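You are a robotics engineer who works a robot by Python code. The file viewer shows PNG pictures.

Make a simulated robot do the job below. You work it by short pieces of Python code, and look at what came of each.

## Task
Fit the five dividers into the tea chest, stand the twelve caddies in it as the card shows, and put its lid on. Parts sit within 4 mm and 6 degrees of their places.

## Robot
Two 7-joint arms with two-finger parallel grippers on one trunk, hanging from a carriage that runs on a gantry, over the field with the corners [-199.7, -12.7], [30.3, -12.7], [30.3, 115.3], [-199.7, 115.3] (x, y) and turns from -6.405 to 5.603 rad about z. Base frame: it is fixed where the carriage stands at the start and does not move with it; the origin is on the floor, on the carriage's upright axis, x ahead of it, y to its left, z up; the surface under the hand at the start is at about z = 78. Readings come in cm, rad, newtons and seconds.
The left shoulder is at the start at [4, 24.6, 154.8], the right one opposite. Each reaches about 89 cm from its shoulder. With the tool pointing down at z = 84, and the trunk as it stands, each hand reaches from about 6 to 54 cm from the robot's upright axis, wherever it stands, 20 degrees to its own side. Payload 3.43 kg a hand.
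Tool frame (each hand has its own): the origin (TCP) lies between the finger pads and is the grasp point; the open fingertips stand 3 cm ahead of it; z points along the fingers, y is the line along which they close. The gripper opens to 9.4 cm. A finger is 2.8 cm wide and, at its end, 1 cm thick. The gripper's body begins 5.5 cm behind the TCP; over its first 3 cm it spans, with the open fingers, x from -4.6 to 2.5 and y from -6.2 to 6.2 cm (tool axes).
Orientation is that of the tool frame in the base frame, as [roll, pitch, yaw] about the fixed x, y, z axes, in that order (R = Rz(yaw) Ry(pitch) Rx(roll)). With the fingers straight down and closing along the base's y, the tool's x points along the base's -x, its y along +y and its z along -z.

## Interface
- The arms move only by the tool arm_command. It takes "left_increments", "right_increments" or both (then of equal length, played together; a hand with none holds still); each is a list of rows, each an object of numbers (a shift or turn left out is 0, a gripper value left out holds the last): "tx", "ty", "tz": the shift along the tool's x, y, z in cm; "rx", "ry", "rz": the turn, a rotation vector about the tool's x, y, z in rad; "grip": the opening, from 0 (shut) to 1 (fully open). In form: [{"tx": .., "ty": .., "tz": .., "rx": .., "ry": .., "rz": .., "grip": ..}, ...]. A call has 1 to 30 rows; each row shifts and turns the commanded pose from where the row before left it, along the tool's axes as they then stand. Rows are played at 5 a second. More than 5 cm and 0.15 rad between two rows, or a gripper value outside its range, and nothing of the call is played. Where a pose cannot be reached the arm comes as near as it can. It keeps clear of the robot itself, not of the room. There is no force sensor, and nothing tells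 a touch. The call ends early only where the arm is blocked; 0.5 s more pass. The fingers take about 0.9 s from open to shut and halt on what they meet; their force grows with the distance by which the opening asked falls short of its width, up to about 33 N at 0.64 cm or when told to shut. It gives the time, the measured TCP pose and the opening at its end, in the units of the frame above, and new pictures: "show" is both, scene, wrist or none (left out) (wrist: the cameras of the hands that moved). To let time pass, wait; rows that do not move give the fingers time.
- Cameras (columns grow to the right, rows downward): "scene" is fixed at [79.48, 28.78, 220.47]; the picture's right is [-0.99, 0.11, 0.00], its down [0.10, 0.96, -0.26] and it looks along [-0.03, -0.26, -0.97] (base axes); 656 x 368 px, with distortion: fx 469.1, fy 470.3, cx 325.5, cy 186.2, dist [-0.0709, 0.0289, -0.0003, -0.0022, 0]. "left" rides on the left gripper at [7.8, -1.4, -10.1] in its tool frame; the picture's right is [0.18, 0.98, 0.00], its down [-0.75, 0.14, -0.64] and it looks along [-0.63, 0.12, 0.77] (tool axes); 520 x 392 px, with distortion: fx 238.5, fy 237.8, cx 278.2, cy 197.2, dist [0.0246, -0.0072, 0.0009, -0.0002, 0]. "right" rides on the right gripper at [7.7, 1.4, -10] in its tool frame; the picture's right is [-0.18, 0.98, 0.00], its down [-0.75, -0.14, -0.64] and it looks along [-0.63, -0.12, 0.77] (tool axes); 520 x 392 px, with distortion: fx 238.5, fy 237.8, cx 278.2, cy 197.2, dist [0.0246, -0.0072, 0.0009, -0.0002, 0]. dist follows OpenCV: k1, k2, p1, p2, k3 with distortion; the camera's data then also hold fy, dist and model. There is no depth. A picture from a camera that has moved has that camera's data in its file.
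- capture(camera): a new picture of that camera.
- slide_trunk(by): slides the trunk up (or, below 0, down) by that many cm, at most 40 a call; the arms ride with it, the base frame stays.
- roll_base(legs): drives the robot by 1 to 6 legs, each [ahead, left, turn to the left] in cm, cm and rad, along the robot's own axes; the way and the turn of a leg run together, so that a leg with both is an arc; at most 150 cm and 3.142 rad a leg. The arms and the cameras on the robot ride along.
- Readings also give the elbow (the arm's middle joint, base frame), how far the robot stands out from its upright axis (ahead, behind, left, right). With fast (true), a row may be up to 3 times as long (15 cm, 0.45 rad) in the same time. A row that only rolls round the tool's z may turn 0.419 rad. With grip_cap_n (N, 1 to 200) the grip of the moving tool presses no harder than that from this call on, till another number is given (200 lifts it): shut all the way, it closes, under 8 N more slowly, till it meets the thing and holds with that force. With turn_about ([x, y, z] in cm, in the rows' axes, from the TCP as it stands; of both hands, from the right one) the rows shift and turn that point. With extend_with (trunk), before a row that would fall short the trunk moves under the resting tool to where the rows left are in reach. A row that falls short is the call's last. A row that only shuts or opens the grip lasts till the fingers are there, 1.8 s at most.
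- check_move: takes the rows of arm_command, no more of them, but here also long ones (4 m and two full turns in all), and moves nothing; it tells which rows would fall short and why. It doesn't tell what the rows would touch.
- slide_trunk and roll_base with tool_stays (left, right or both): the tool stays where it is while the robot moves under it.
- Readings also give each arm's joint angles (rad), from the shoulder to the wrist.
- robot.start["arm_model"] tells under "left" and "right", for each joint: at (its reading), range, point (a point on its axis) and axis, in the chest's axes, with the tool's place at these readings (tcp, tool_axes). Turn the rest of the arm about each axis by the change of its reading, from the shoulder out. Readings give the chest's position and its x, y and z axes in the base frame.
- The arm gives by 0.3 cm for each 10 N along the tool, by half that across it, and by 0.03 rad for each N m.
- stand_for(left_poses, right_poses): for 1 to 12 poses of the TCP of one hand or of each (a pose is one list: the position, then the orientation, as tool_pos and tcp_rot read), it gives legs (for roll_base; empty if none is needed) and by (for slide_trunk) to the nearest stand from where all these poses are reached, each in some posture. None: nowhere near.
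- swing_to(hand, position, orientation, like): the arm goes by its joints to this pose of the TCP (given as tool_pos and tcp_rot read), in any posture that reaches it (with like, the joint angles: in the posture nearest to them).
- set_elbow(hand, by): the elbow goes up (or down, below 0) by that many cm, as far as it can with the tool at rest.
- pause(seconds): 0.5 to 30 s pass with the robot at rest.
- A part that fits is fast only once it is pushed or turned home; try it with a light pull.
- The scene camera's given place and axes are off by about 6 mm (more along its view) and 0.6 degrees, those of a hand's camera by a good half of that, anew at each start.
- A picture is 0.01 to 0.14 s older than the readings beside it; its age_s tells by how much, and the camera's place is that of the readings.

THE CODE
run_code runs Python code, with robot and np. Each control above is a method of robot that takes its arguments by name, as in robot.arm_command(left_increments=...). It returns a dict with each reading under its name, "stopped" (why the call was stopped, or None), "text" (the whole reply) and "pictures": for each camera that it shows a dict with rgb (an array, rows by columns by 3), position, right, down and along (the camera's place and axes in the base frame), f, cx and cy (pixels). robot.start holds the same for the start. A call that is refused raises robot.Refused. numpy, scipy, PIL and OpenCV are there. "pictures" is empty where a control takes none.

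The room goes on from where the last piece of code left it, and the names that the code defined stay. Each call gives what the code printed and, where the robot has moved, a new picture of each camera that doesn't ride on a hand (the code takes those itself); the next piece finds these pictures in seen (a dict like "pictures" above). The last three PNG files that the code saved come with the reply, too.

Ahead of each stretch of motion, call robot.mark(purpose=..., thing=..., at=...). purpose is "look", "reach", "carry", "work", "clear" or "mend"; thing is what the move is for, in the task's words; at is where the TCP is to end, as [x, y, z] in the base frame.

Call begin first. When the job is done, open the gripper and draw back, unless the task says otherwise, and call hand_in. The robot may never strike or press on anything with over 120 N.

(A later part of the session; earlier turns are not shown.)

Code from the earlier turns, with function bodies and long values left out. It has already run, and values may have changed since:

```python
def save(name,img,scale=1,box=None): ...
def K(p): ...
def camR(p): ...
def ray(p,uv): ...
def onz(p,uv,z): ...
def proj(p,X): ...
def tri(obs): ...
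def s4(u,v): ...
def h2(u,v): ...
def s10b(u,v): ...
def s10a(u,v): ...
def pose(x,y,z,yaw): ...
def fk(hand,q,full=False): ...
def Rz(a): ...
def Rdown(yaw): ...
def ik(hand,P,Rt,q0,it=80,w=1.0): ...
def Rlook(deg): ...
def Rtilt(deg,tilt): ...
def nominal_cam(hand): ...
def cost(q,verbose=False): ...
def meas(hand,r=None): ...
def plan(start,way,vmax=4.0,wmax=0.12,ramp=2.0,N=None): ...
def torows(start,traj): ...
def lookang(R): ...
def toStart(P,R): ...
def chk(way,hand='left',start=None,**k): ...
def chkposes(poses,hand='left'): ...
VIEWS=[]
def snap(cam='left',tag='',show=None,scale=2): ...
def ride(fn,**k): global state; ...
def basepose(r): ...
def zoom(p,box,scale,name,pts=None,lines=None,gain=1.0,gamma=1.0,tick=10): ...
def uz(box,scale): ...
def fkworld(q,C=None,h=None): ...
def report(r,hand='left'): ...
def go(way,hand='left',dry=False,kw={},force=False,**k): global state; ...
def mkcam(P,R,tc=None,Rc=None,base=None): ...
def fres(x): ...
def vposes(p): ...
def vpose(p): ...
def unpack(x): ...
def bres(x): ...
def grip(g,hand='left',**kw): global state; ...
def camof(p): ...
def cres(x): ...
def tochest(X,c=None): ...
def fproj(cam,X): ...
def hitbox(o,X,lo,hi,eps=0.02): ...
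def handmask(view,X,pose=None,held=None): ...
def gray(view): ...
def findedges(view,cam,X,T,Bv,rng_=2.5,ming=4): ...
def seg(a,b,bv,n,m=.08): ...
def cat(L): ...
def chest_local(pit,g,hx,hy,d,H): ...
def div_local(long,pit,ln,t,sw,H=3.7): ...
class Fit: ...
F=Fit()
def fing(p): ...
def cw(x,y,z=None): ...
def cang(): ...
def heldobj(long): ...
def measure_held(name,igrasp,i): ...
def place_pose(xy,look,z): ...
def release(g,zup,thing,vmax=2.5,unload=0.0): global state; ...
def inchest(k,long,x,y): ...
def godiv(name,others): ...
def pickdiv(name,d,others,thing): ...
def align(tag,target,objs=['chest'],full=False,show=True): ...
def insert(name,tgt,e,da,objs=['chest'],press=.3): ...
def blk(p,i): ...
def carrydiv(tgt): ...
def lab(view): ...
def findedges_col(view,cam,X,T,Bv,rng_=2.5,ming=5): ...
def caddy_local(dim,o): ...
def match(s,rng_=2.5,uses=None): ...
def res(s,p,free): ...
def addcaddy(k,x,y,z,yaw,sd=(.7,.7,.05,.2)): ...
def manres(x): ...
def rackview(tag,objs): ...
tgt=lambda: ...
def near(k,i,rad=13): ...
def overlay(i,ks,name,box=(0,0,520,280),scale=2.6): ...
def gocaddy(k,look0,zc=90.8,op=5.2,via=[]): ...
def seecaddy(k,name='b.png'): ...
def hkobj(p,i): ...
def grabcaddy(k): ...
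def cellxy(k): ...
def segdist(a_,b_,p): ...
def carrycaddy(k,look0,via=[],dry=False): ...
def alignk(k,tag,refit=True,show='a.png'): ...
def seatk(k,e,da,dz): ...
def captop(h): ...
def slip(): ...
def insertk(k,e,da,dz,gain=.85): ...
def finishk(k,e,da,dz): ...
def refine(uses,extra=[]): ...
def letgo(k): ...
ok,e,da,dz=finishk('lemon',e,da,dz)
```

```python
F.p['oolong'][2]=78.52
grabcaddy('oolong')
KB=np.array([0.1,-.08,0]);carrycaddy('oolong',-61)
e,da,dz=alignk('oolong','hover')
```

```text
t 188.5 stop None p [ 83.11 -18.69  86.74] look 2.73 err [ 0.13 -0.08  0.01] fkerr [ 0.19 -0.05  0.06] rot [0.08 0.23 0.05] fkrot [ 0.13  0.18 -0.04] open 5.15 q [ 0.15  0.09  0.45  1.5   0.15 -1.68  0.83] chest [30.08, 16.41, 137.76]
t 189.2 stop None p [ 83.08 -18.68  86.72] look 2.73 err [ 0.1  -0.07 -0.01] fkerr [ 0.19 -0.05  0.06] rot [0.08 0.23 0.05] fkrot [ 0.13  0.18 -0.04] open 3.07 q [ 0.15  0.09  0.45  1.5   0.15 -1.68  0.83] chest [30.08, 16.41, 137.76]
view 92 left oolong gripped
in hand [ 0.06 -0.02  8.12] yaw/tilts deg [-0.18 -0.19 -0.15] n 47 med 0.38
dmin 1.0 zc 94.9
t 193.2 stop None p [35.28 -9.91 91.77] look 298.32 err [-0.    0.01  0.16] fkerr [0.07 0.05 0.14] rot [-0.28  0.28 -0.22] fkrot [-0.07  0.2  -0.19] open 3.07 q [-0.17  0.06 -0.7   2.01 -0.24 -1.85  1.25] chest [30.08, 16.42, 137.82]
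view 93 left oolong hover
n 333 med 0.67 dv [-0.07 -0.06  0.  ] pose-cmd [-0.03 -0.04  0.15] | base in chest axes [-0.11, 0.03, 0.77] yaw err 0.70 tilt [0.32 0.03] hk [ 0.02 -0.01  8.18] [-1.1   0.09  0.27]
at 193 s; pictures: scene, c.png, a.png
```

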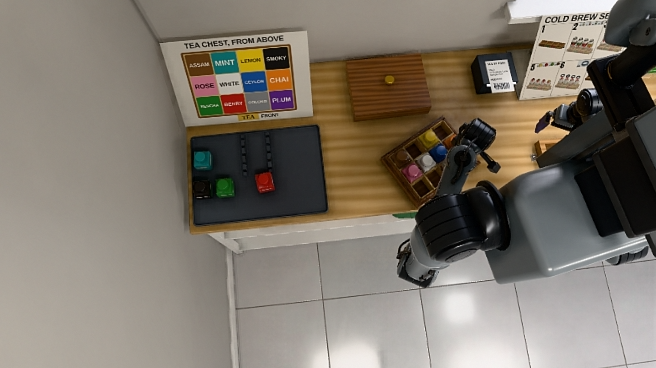

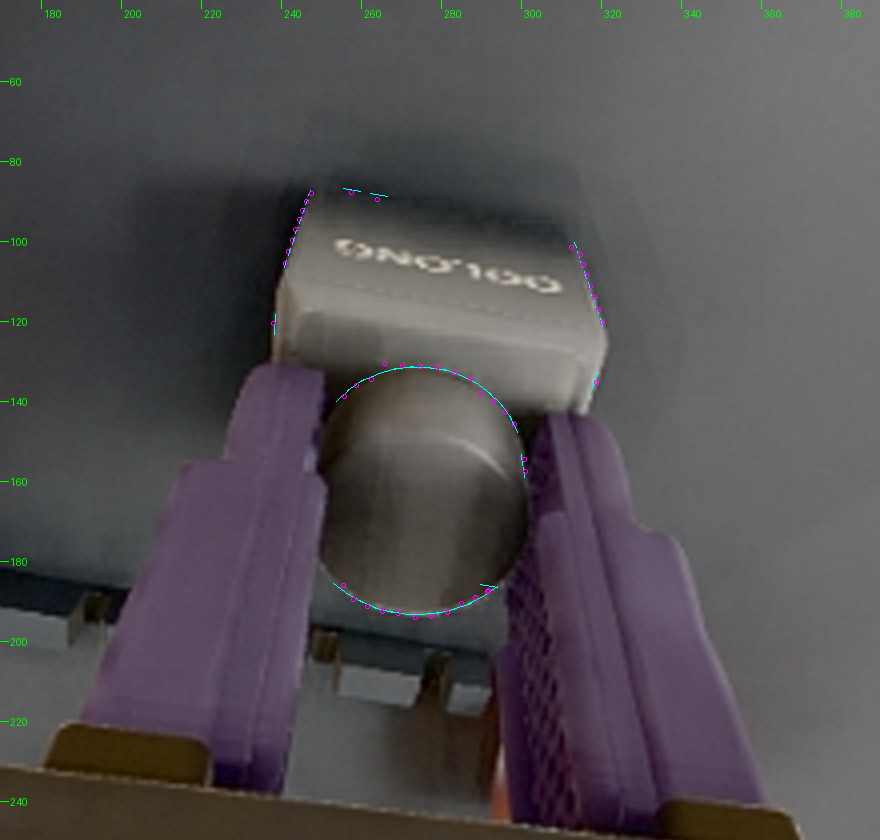

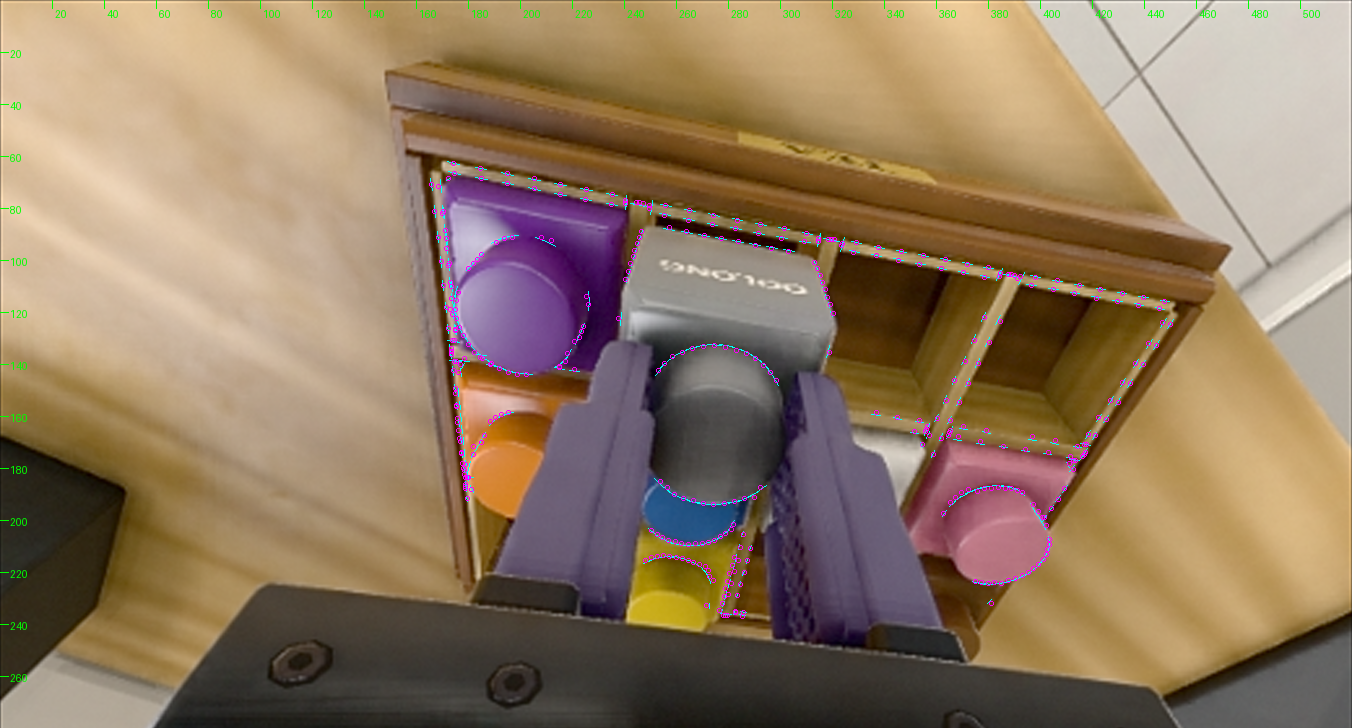

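```python
ok,e,da,dz=finishk('oolong',e,da,dz)
if ok:
    letgo('oolong')
    print(chkposes([((60,-11,91),Rlook(-30)),((93,-11.6,90),Rlook(7)),((93,-11.6,86.7),Rlook(7)),((93,-11.6,95),Rlook(7)),((80,-10.6,95),Rlook(-10)),((66,-9.5,95),Rlook(-28)),((53,-8.4,95),Rlook(-45)),((40,-7.3,95),Rlook(-61))]))
    i=gocaddy('berry',0)
```

```text
t 194.2 stop None p [35.4  -9.76 90.21] look 297.80 err [ 0.03  0.14 -0.08] fkerr [0.09 0.04 0.05] rot [-0.15  0.28 -0.31] fkrot [-0.24  0.32 -0.35] open 3.07 q [-0.17  0.07 -0.7   1.98 -0.24 -1.8   1.24] chest [30.08, 16.42, 137.82]
view 94 left oolong entered
n 316 med 0.76 dv [ 0.03 -0.09  0.06] pose-cmd [0.07 0.03 0.01] | base in chest axes [0.09, 0.0, -0.69] yaw err 0.23 tilt [0.2  0.15] hk [ 0.02 -0.01  8.18] [-1.1   0.09  0.27]
cap shift [-0.01  0.    0.01]
t 195.4 stop None p [35.63 -9.9  87.25] look 297.80 err [0.31 0.02 0.11] fkerr [0.17 0.09 0.12] rot [-0.05  0.21 -0.31] fkrot [ 0.04  0.18 -0.35] open 3.07 q [-0.17  0.09 -0.71  1.9  -0.24 -1.72  1.26] chest [30.09, 16.42, 137.82]
view 95 left oolong seated
n 253 med 0.66 dv [-0.04 -0.07  0.02] pose-cmd [ 0.17 -0.01  0.14] | base in chest axes [0.11, -0.03, -3.72] yaw err 0.28 tilt [ 0.37 -0.16] hk [ 0.02 -0.01  8.18] [-1.1   0.09  0.27]
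OK
t 197.5 stop None p [35.53 -9.92 90.44] look 297.80 err [0.21 0.   0.04] fkerr [0.08 0.01 0.08] rot [-0.05  0.21 -0.31] fkrot [ 0.02  0.21 -0.28] open 4.39 q [-0.18  0.06 -0.69  1.98 -0.26 -1.81  1.25] chest [30.08, 16.41, 137.8]
view 96 left oolong placed
PLACED oolong in chest axes [ 0.09 -0.08 -3.73] yaw 0.5 dv [-0.04 -0.01 -0.01]
None
t 201.0 stop None p [ 92.91 -11.62  89.14] look 6.74 err [-0.17 -0.06 -0.16] fkerr [-0.13 -0.11 -0.07] rot [-0.33  0.08 -0.3 ] fkrot [-0.28 -0.06 -0.29] open 5.15 q [ 0.17  0.17  0.7   1.48  0.14 -1.72  0.66] chest [30.08, 16.41, 137.81]
view 97 left above berry
berry [ 93.14 -11.73  78.51] yaw 7.6 moved [ 0.06 -0.17  0.02] 0.5 n 81 med 0.49
at 201 s; pictures: scene, a.png, d.png, b.png
```

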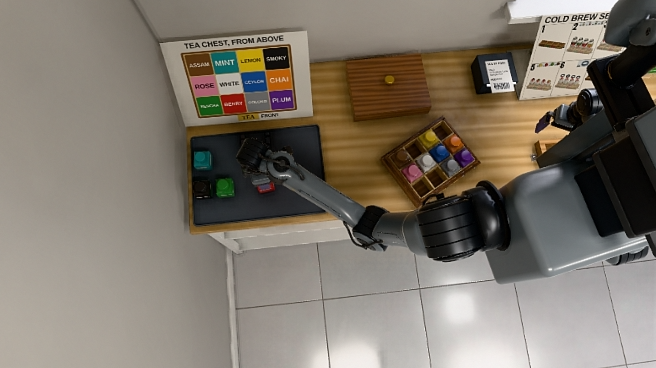

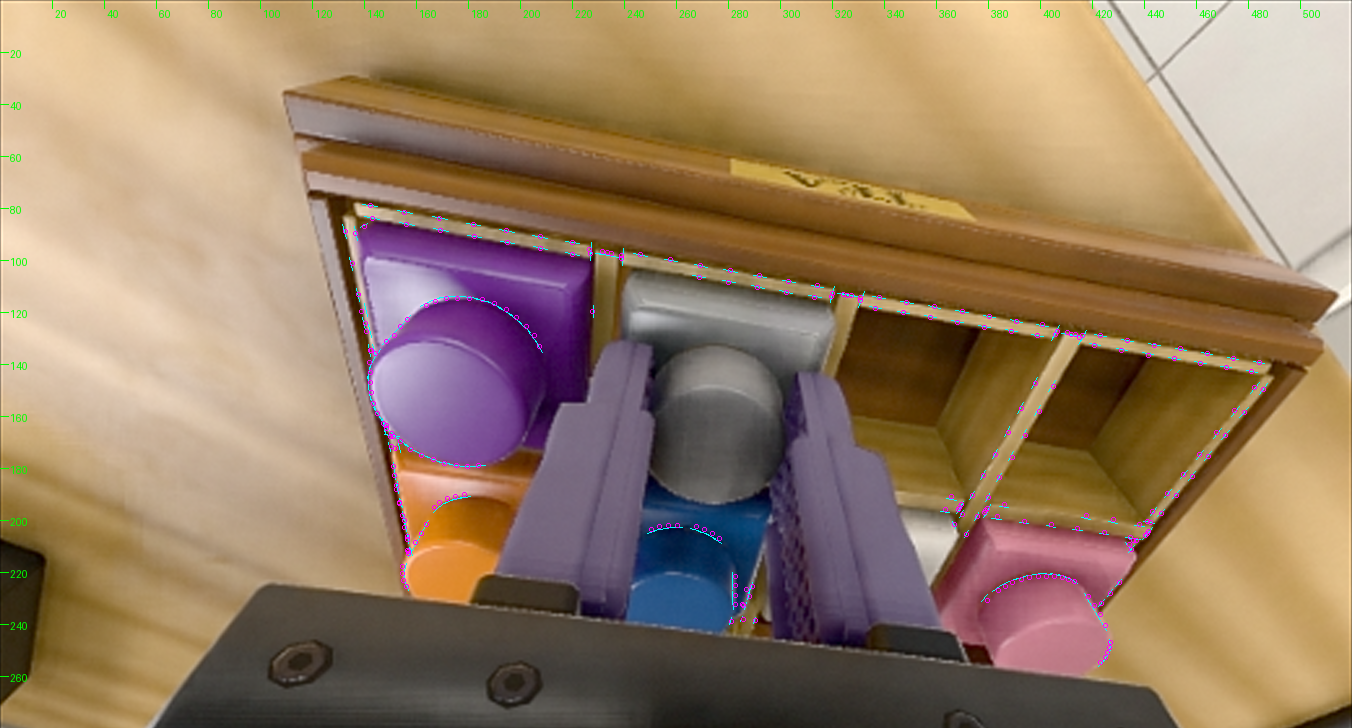

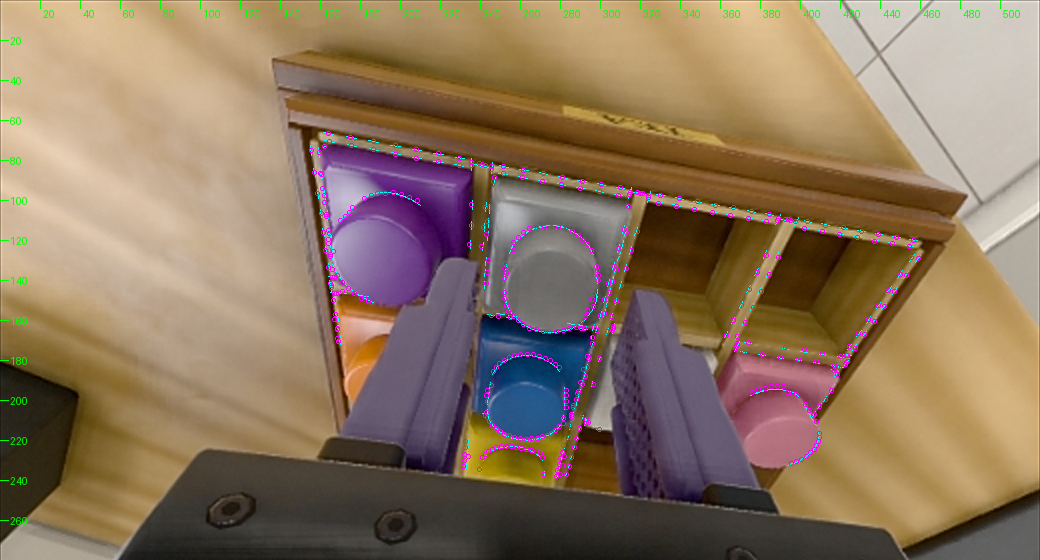

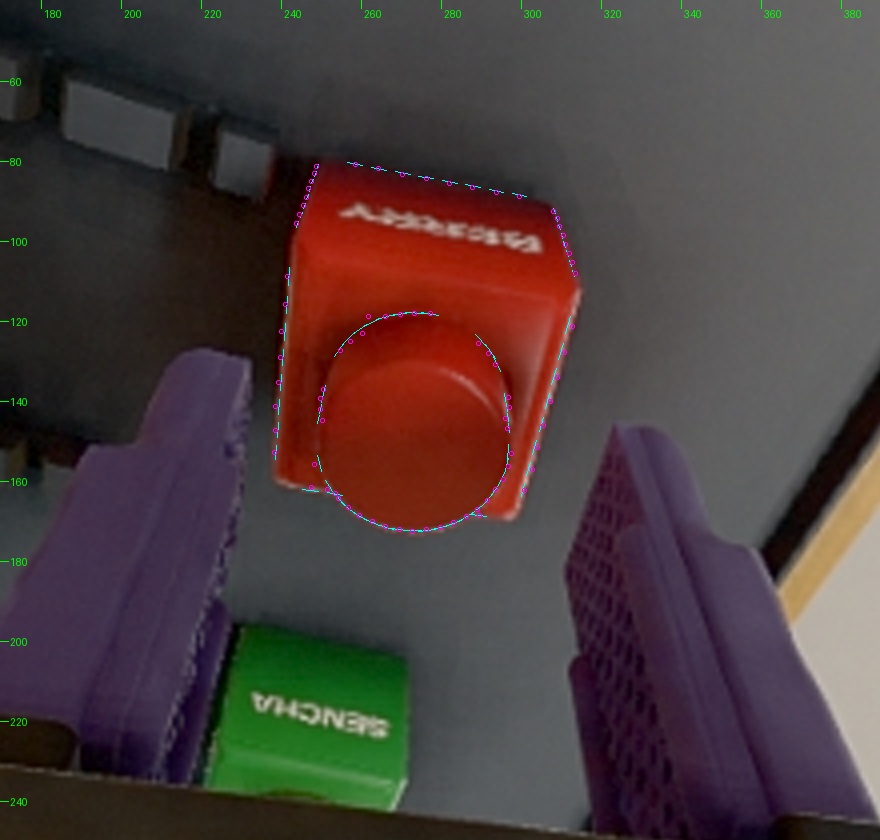

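```python
grabcaddy('berry')
KB=np.array([0.05,-.05,0]);carrycaddy('berry',-61)
e,da,dz=alignk('berry','hover')
```

```text
t 202.0 stop None p [ 93.27 -11.78  86.8 ] look 7.31 err [ 0.07 -0.09  0.08] fkerr [ 0.11 -0.02  0.07] rot [-0.31 -0.1  -0.26] fkrot [-0.26 -0.08 -0.24] open 5.15 q [ 0.18  0.17  0.71  1.41  0.14 -1.65  0.65] chest [30.08, 16.42, 137.81]
t 203.2 stop None p [ 93.27 -11.74  86.83] look 7.20 err [ 0.07 -0.05  0.11] fkerr [0.09 0.01 0.09] rot [-0.59 -0.19 -0.37] fkrot [-0.52 -0.14 -0.41] open 3.05 q [ 0.18  0.17  0.72  1.41  0.14 -1.65  0.65] chest [30.08, 16.4, 137.81]
view 98 left berry gripped
in hand [0.19 0.03 8.26] yaw/tilts deg [-0.18 -0.52 -0.55] n 50 med 0.26
dmin 1.5 zc 95.0
t 207.5 stop None p [40.48 -7.42 91.9 ] look 298.37 err [0.34 0.04 0.15] fkerr [ 0.2 -0.   0.2] rot [-0.08 -0.08 -0.15] fkrot [-0.22  0.1  -0.01] open 3.05 q [-0.32  0.08 -0.53  2.14 -0.37 -1.84  1.21] chest [30.05, 16.46, 137.91]
view 99 left berry hover
n 401 med 0.41 dv [-0.07  0.01  0.01] pose-cmd [0.16 0.03 0.13] | base in chest axes [0.11, 0.01, 0.74] yaw err 0.09 tilt [-0.05 -0.32] hk [0.2  0.02 8.32] [-0.35 -0.28  0.34]
at 207 s; pictures: scene, c.png, a.png
```

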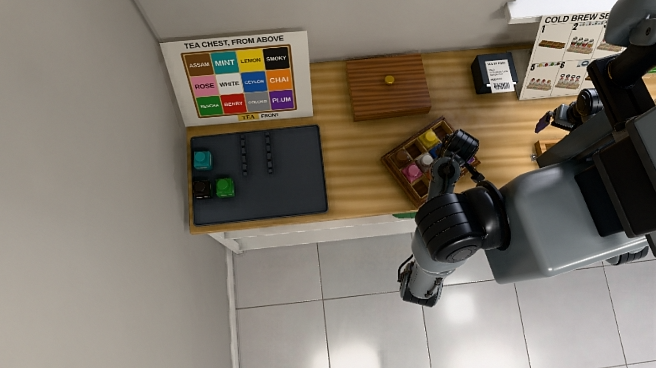

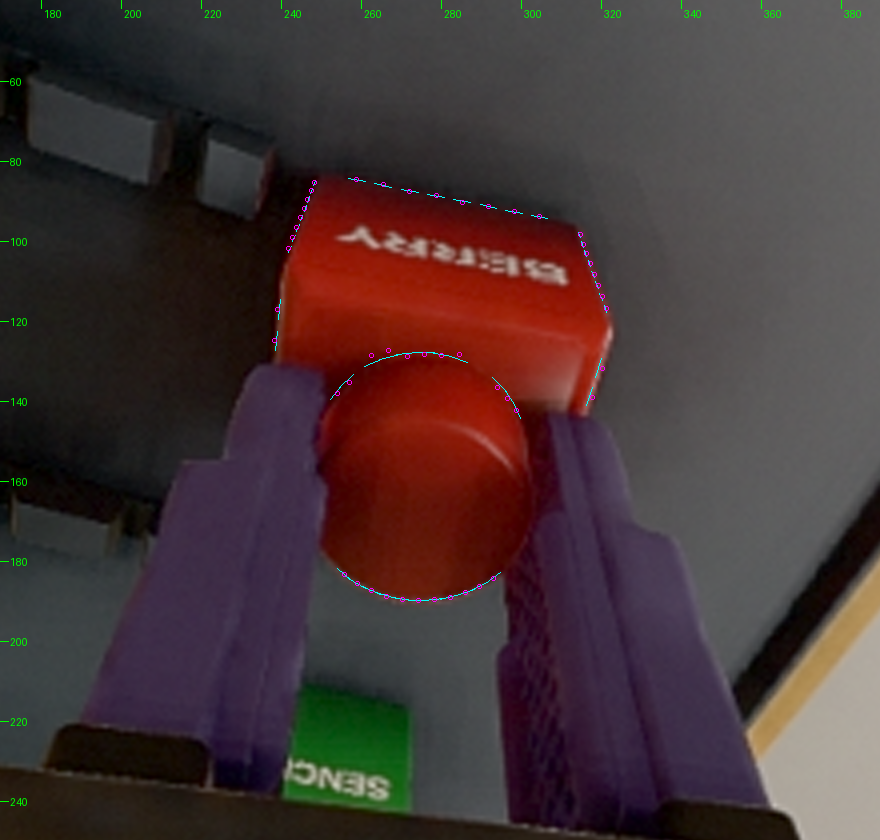

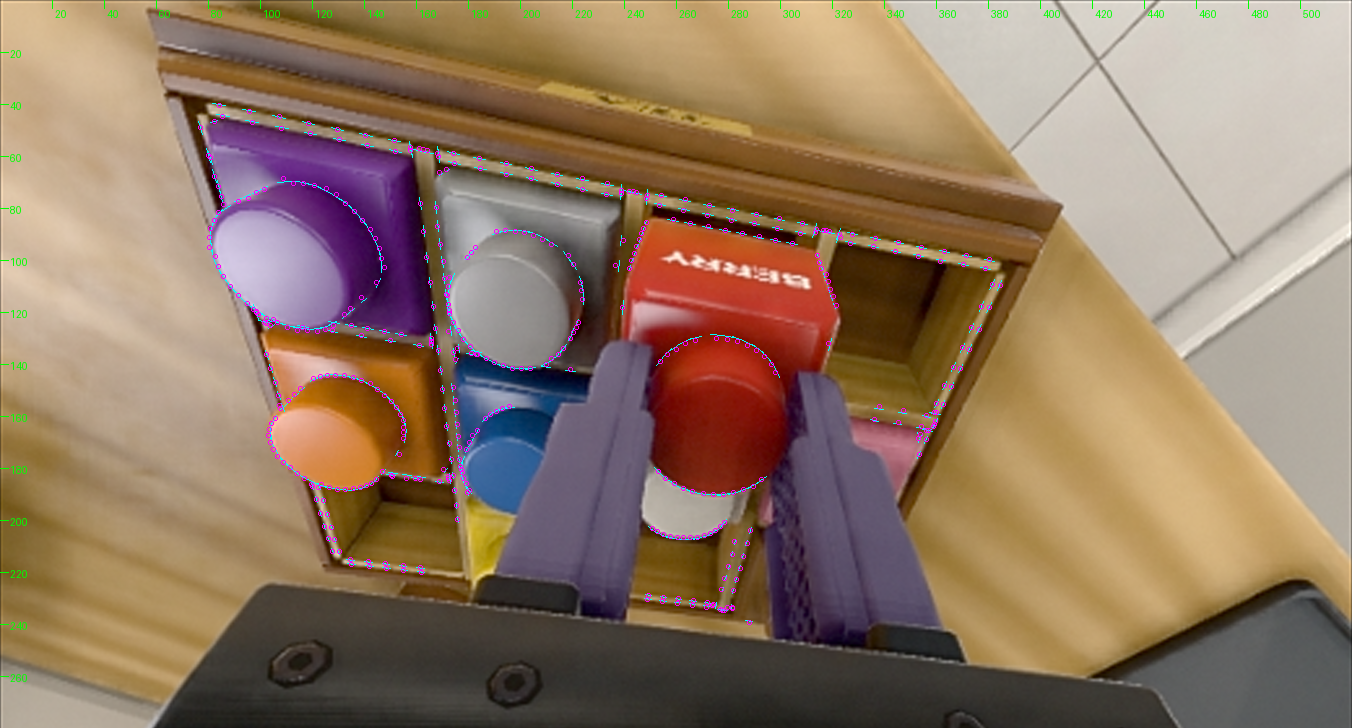

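```python
ok,e,da,dz=finishk('berry',e,da,dz)
if ok:
    letgo('berry')
    pre=[((60,-9,91),Rlook(-35)),((80,-10,91),Rlook(-20)),((105.5,-11.1,90.8),Rlook(-2)),((105.5,-11.1,86.7),Rlook(-2)),((105.5,-11.1,95),Rlook(-2))]
    c1=chkposes(pre+[((105.5-60.5*f,-11.1+6.4*f,95),Rlook(-2-59*f)) for f in np.linspace(.1,1,10)]);print(c1)
    if c1 is None: i=gocaddy('sencha',0)
```

```text
t 208.7 stop None p [40.26 -7.51 90.44] look 298.54 err [ 0.18 -0.   -0.02] fkerr [ 0.14  0.1  -0.04] rot [-0.32 -0.01  0.07] fkrot [-0.13 -0.02  0.15] open 3.05 q [-0.31  0.1  -0.54  2.1  -0.37 -1.79  1.23] chest [30.05, 16.44, 137.91]
view 100 left berry entered
n 358 med 0.53 dv [0.01 0.02 0.1 ] pose-cmd [0.13 0.09 0.04] | base in chest axes [0.06, 0.05, -0.64] yaw err 0.15 tilt [-0.23 -0.27] hk [0.2  0.02 8.32] [-0.35 -0.28  0.34]
cap shift [ 0.01  0.01 -0.02]
t 209.9 stop None p [40.26 -7.59 87.4 ] look 298.37 err [ 0.2  -0.04  0.15] fkerr [0.1  0.02 0.14] rot [-0.14 -0.11 -0.1 ] fkrot [-0.05 -0.04 -0.13] open 3.05 q [-0.29  0.13 -0.56  2.02 -0.36 -1.71  1.25] chest [30.06, 16.46, 137.92]
view 101 left berry seated
n 296 med 0.54 dv [-0.06 -0.   -0.  ] pose-cmd [ 0.12 -0.04  0.12] | base in chest axes [-0.06, -0.07, -3.76] yaw err 0.08 tilt [-0.11 -0.33] hk [0.2  0.02 8.32] [-0.35 -0.28  0.34]
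OK
t 211.9 stop None p [40.2  -7.35 90.42] look 298.37 err [0.14 0.2  0.02] fkerr [0.13 0.16 0.1 ] rot [-0.14 -0.11 -0.1 ] fkrot [-0.14  0.13  0.03] open 4.4 q [-0.32  0.09 -0.53  2.1  -0.4  -1.8   1.24] chest [30.18, 16.47, 137.82]
view 102 left berry placed
PLACED berry in chest axes [-0.04 -0.06 -3.73] yaw -4.2 dv [-0.02 -0.06 -0.11]
None
t 215.7 stop None p [105.41 -11.41  89.45] look 358.02 err [-0.08 -0.33  0.15] fkerr [ 0.1  -0.32  0.38] rot [ 0.04  0.17 -0.2 ] fkrot [ 0.07  0.06 -0.17] open 5.21 q [ 0.41  0.46  0.79  0.97  0.01 -1.57  0.46] chest [30.15, 16.48, 137.82]
view 103 left above sencha
sencha [105.46 -11.2   78.54] yaw 0.5 moved [-0.03 -0.12  0.05] 2.3 n 83 med 0.46
at 216 s; pictures: scene, a.png, d.png, b.png
```

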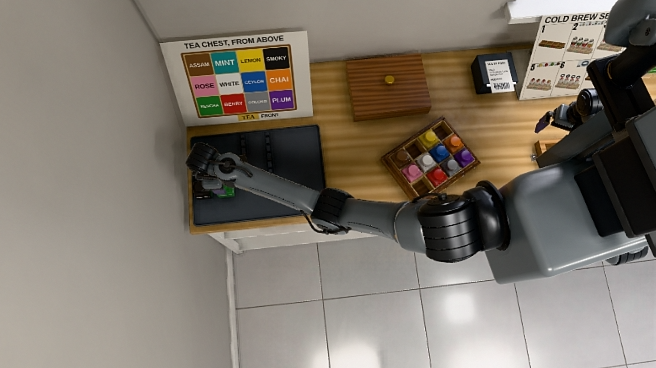

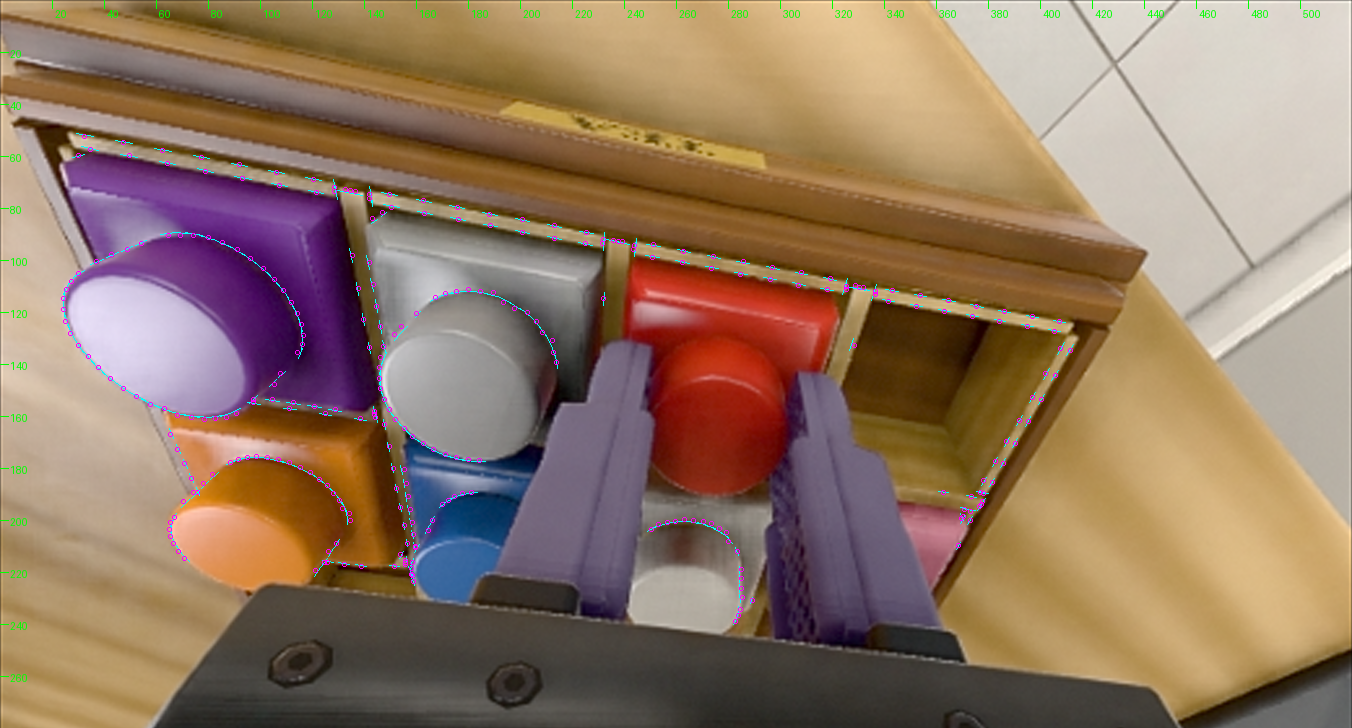

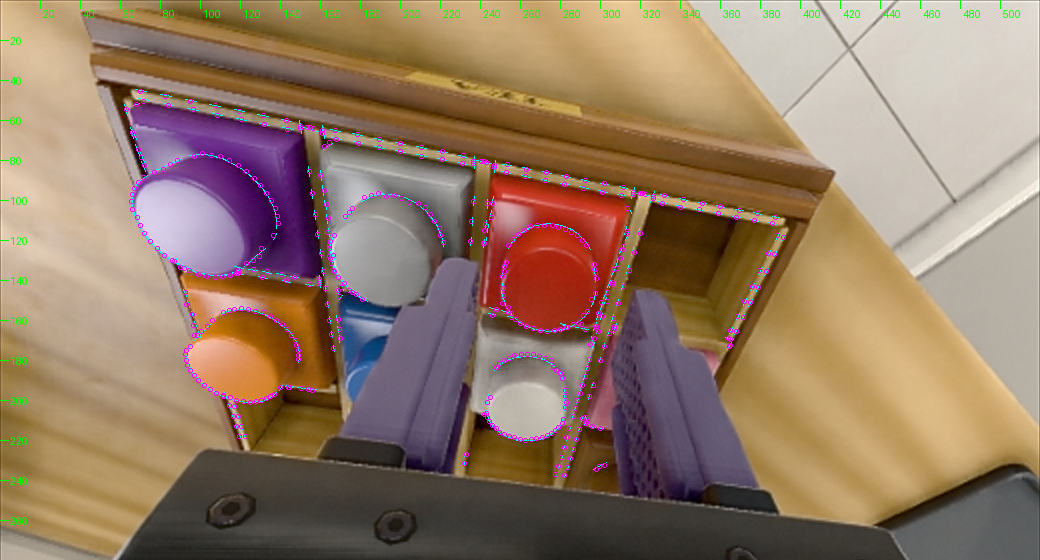

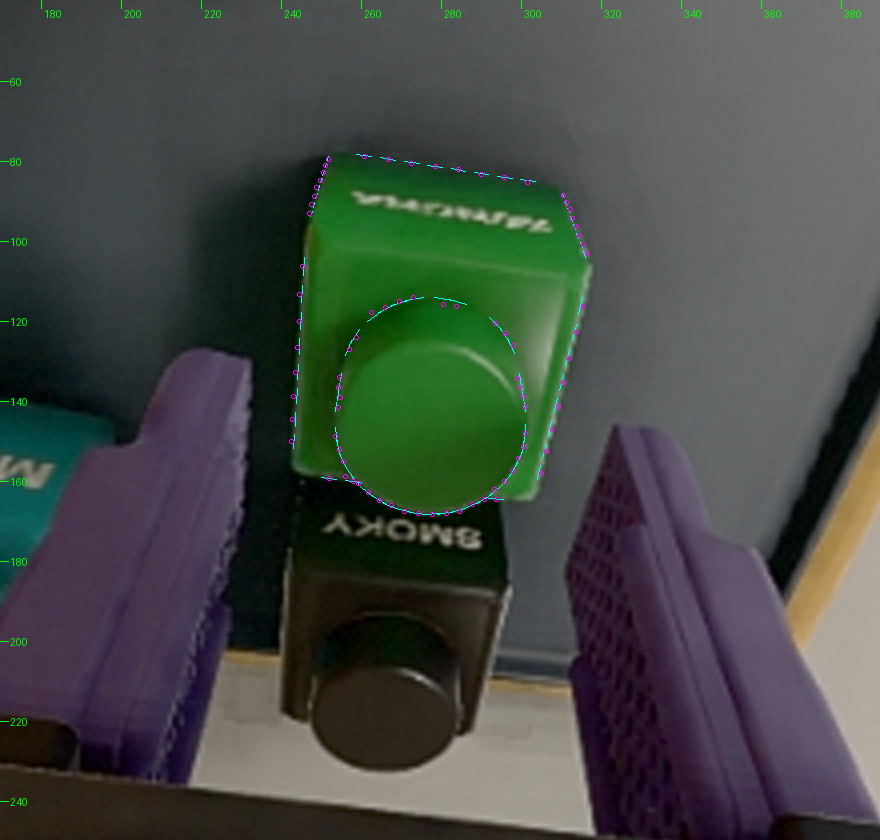

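```python
F.p['berry'][3]=F.p['chest'][3]
F.prior['smoky']=(F.p['smoky'].copy(),np.array([.5,.5,.04,.15]));F.solve(['smoky'],uses=[(103,['smoky','-sencha'])],rngs=(6,3,2),verbose=False);print(F.p['smoky'][:3],np.degrees(F.p['smoky'][3]))
cam=F.cam(F.p,103);u4=uz((170,40),4)
for uv in[(250,652),(250,668),(540,682),(540,698)]: print(onz(cam,u4(*uv),78.0))
cam=F.cam(F.p,5)
for uv in[(420,357),(560,376),(680,393)]: print(onz(cam,h2(*uv),78.0))
grabcaddy('sencha')
KB=np.array([0.1,-.0,0]);carrycaddy('sencha',-61)
e,da,dz=alignk('sencha','hover')
```

```text
[112.28 -11.18  78.49] 0.9694213240174413
[117.22 -14.82  78.  ]
[117.86 -14.8   78.  ]
[117.14  -6.06  78.  ]
[117.8   -5.91  78.  ]
[117.96 -32.21  78.  ]
[117.65 -15.69  78.  ]
[117.48  -0.61  78.  ]
t 216.8 stop None p [105.62 -11.17  86.63] look 0.26 err [ 0.15 -0.14 -0.12] fkerr [ 0.1  -0.23 -0.01] rot [ 0.09  0.23 -0.22] fkrot [ 0.05  0.13 -0.17] open 5.21 q [ 0.42  0.46  0.79  0.87  0.03 -1.49  0.48] chest [30.18, 16.47, 137.82]
t 217.8 stop None p [105.63 -11.19  86.65] look 0.26 err [ 0.16 -0.16 -0.1 ] fkerr [ 0.1  -0.23 -0.01] rot [ 0.09  0.23 -0.22] fkrot [ 0.05  0.13 -0.17] open 3.06 q [ 0.42  0.46  0.79  0.87  0.03 -1.49  0.48] chest [30.18, 16.46, 137.82]
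view 104 left sencha gripped
in hand [ 0.06 -0.03  8.01] yaw/tilts deg [-0.09 -0.04 -0.25] n 52 med 0.3
dmin 4.5 zc 94.8
t 222.2 stop None p [45.4  -4.73 91.64] look 298.49 err [ 0.48 -0.02  0.14] fkerr [ 0.37 -0.06  0.18] rot [-0.02  0.16 -0.13] fkrot [ 0.01  0.3  -0.19] open 3.06 q [-0.47  0.07 -0.34  2.24 -0.44 -1.79  1.09] chest [30.18, 16.47, 137.83]
view 105 left sencha hover
n 496 med 0.61 dv [-0.07  0.03  0.05] pose-cmd [ 0.34 -0.03  0.15] | base in chest axes [0.2, -0.15, 0.69] yaw err 0.57 tilt [0.03 0.05] hk [ 0.03 -0.01  8.15] [-0.86 -0.13 -0.16]
at 222 s; pictures: scene, c.png, a.png
```

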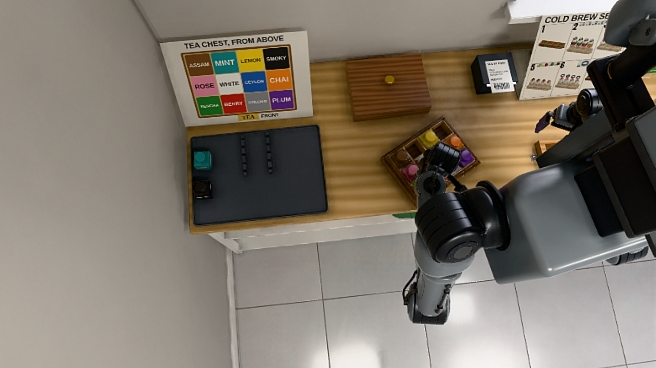

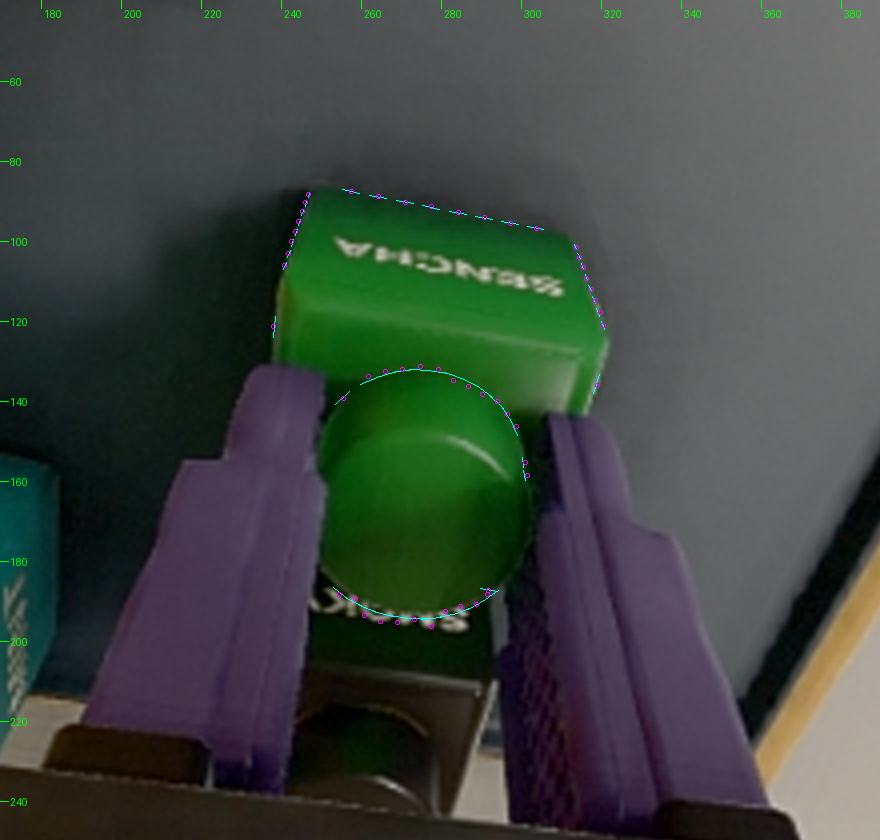

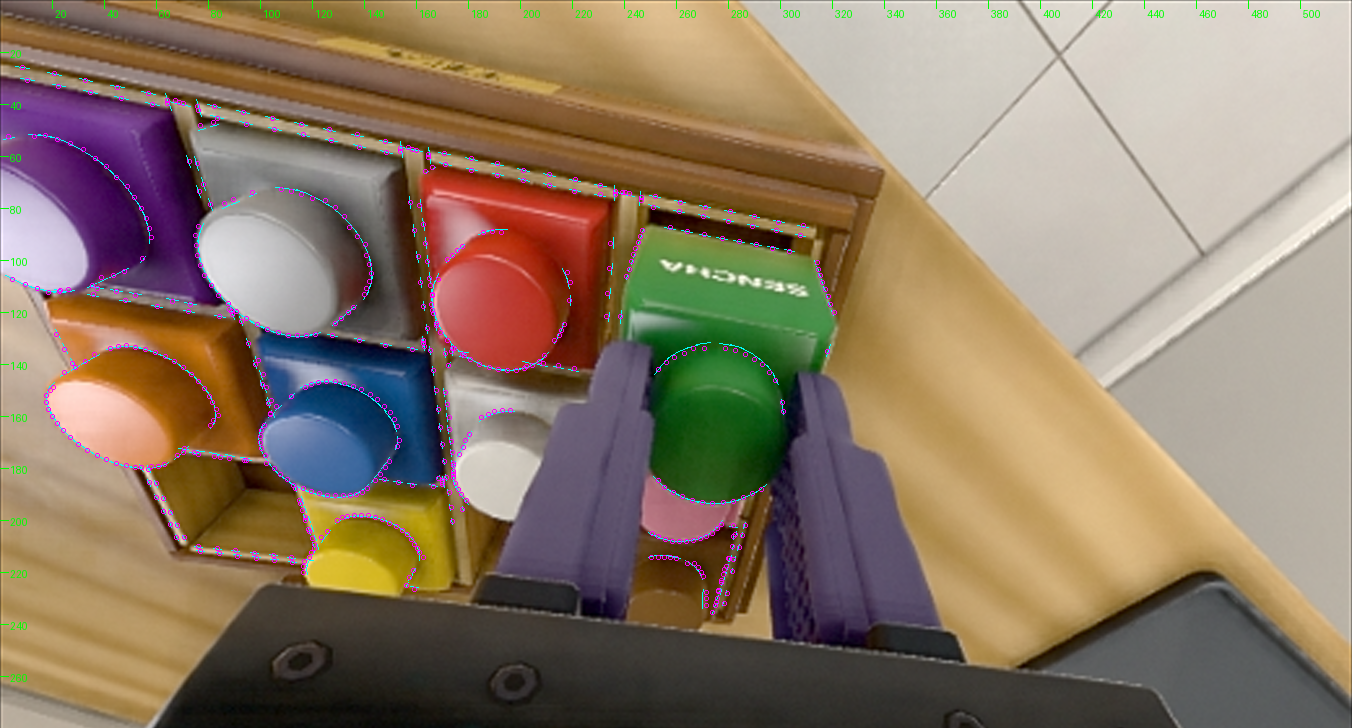

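```python
ok,e,da,dz=finishk('sencha',e,da,dz)
if ok: letgo('sencha')
zoom(VIEWS[1],(190,120,350,220),7,'b.png');zoom(VIEWS[5],(370,90,520,170),7,'c.png')
```

```text
t 222.9 stop None p [45.05 -4.73 91.25] look 297.91 err [ 0.31 -0.04  0.09] fkerr [ 0.28 -0.05  0.1 ] rot [ 0.03  0.31 -0.36] fkrot [-0.08  0.3  -0.35] open 3.06 q [-0.47  0.08 -0.35  2.23 -0.44 -1.78  1.1 ] chest [30.17, 16.46, 137.83]
view 106 left sencha at rim
n 472 med 0.59 dv [-0.04  0.04  0.06] pose-cmd [ 0.26 -0.01  0.11] | base in chest axes [-0.02, 0.02, 0.31] yaw err 0.13 tilt [0.06 0.08] hk [ 0.03 -0.01  8.15] [-0.86 -0.13 -0.16]
t 223.8 stop None p [45.14 -4.63 90.35] look 297.91 err [0.38 0.07 0.05] fkerr [0.23 0.03 0.17] rot [-0.05  0.21 -0.28] fkrot [-0.22  0.22 -0.11] open 3.06 q [-0.47  0.1  -0.36  2.21 -0.44 -1.75  1.12] chest [30.18, 16.45, 137.83]
view 107 left sencha entered
n 438 med 0.58 dv [-0.    0.03  0.02] pose-cmd [0.27 0.07 0.09] | base in chest axes [0.05, 0.05, -0.57] yaw err 0.12 tilt [-0.02  0.2 ] hk [ 0.03 -0.01  8.15] [-0.86 -0.13 -0.16]
cap shift [ 0.01 -0.   -0.03]
t 225.1 stop None p [44.98 -4.67 87.21] look 298.14 err [0.23 0.07 0.19] fkerr [0.12 0.12 0.3 ] rot [-0.23  0.18 -0.05] fkrot [-0.17  0.13  0.03] open 3.06 q [-0.45  0.15 -0.39  2.12 -0.44 -1.66  1.18] chest [30.21, 16.44, 137.83]
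view 108 left sencha seated
n 276 med 0.68 dv [-0.01 -0.05 -0.02] pose-cmd [0.17 0.05 0.24] | base in chest axes [-0.1, 0.0, -3.7] yaw err 0.24 tilt [-0.06  0.56] hk [ 0.03 -0.01  8.15] [-0.86 -0.13 -0.16]
OK
t 227.1 stop None p [44.93 -4.49 90.56] look 298.14 err [0.18 0.25 0.16] fkerr [0.13 0.32 0.24] rot [-0.23  0.18 -0.05] fkrot [-0.2   0.12 -0.07] open 4.38 q [-0.47  0.09 -0.36  2.22 -0.47 -1.76  1.14] chest [30.18, 16.47, 137.81]
view 109 left sencha placed
PLACED sencha in chest axes [-0.09  0.01 -3.72] yaw -0.4 dv [-0.05 -0.01 -0.11]
at 227 s; pictures: scene, d.png, b.png, c.png
```

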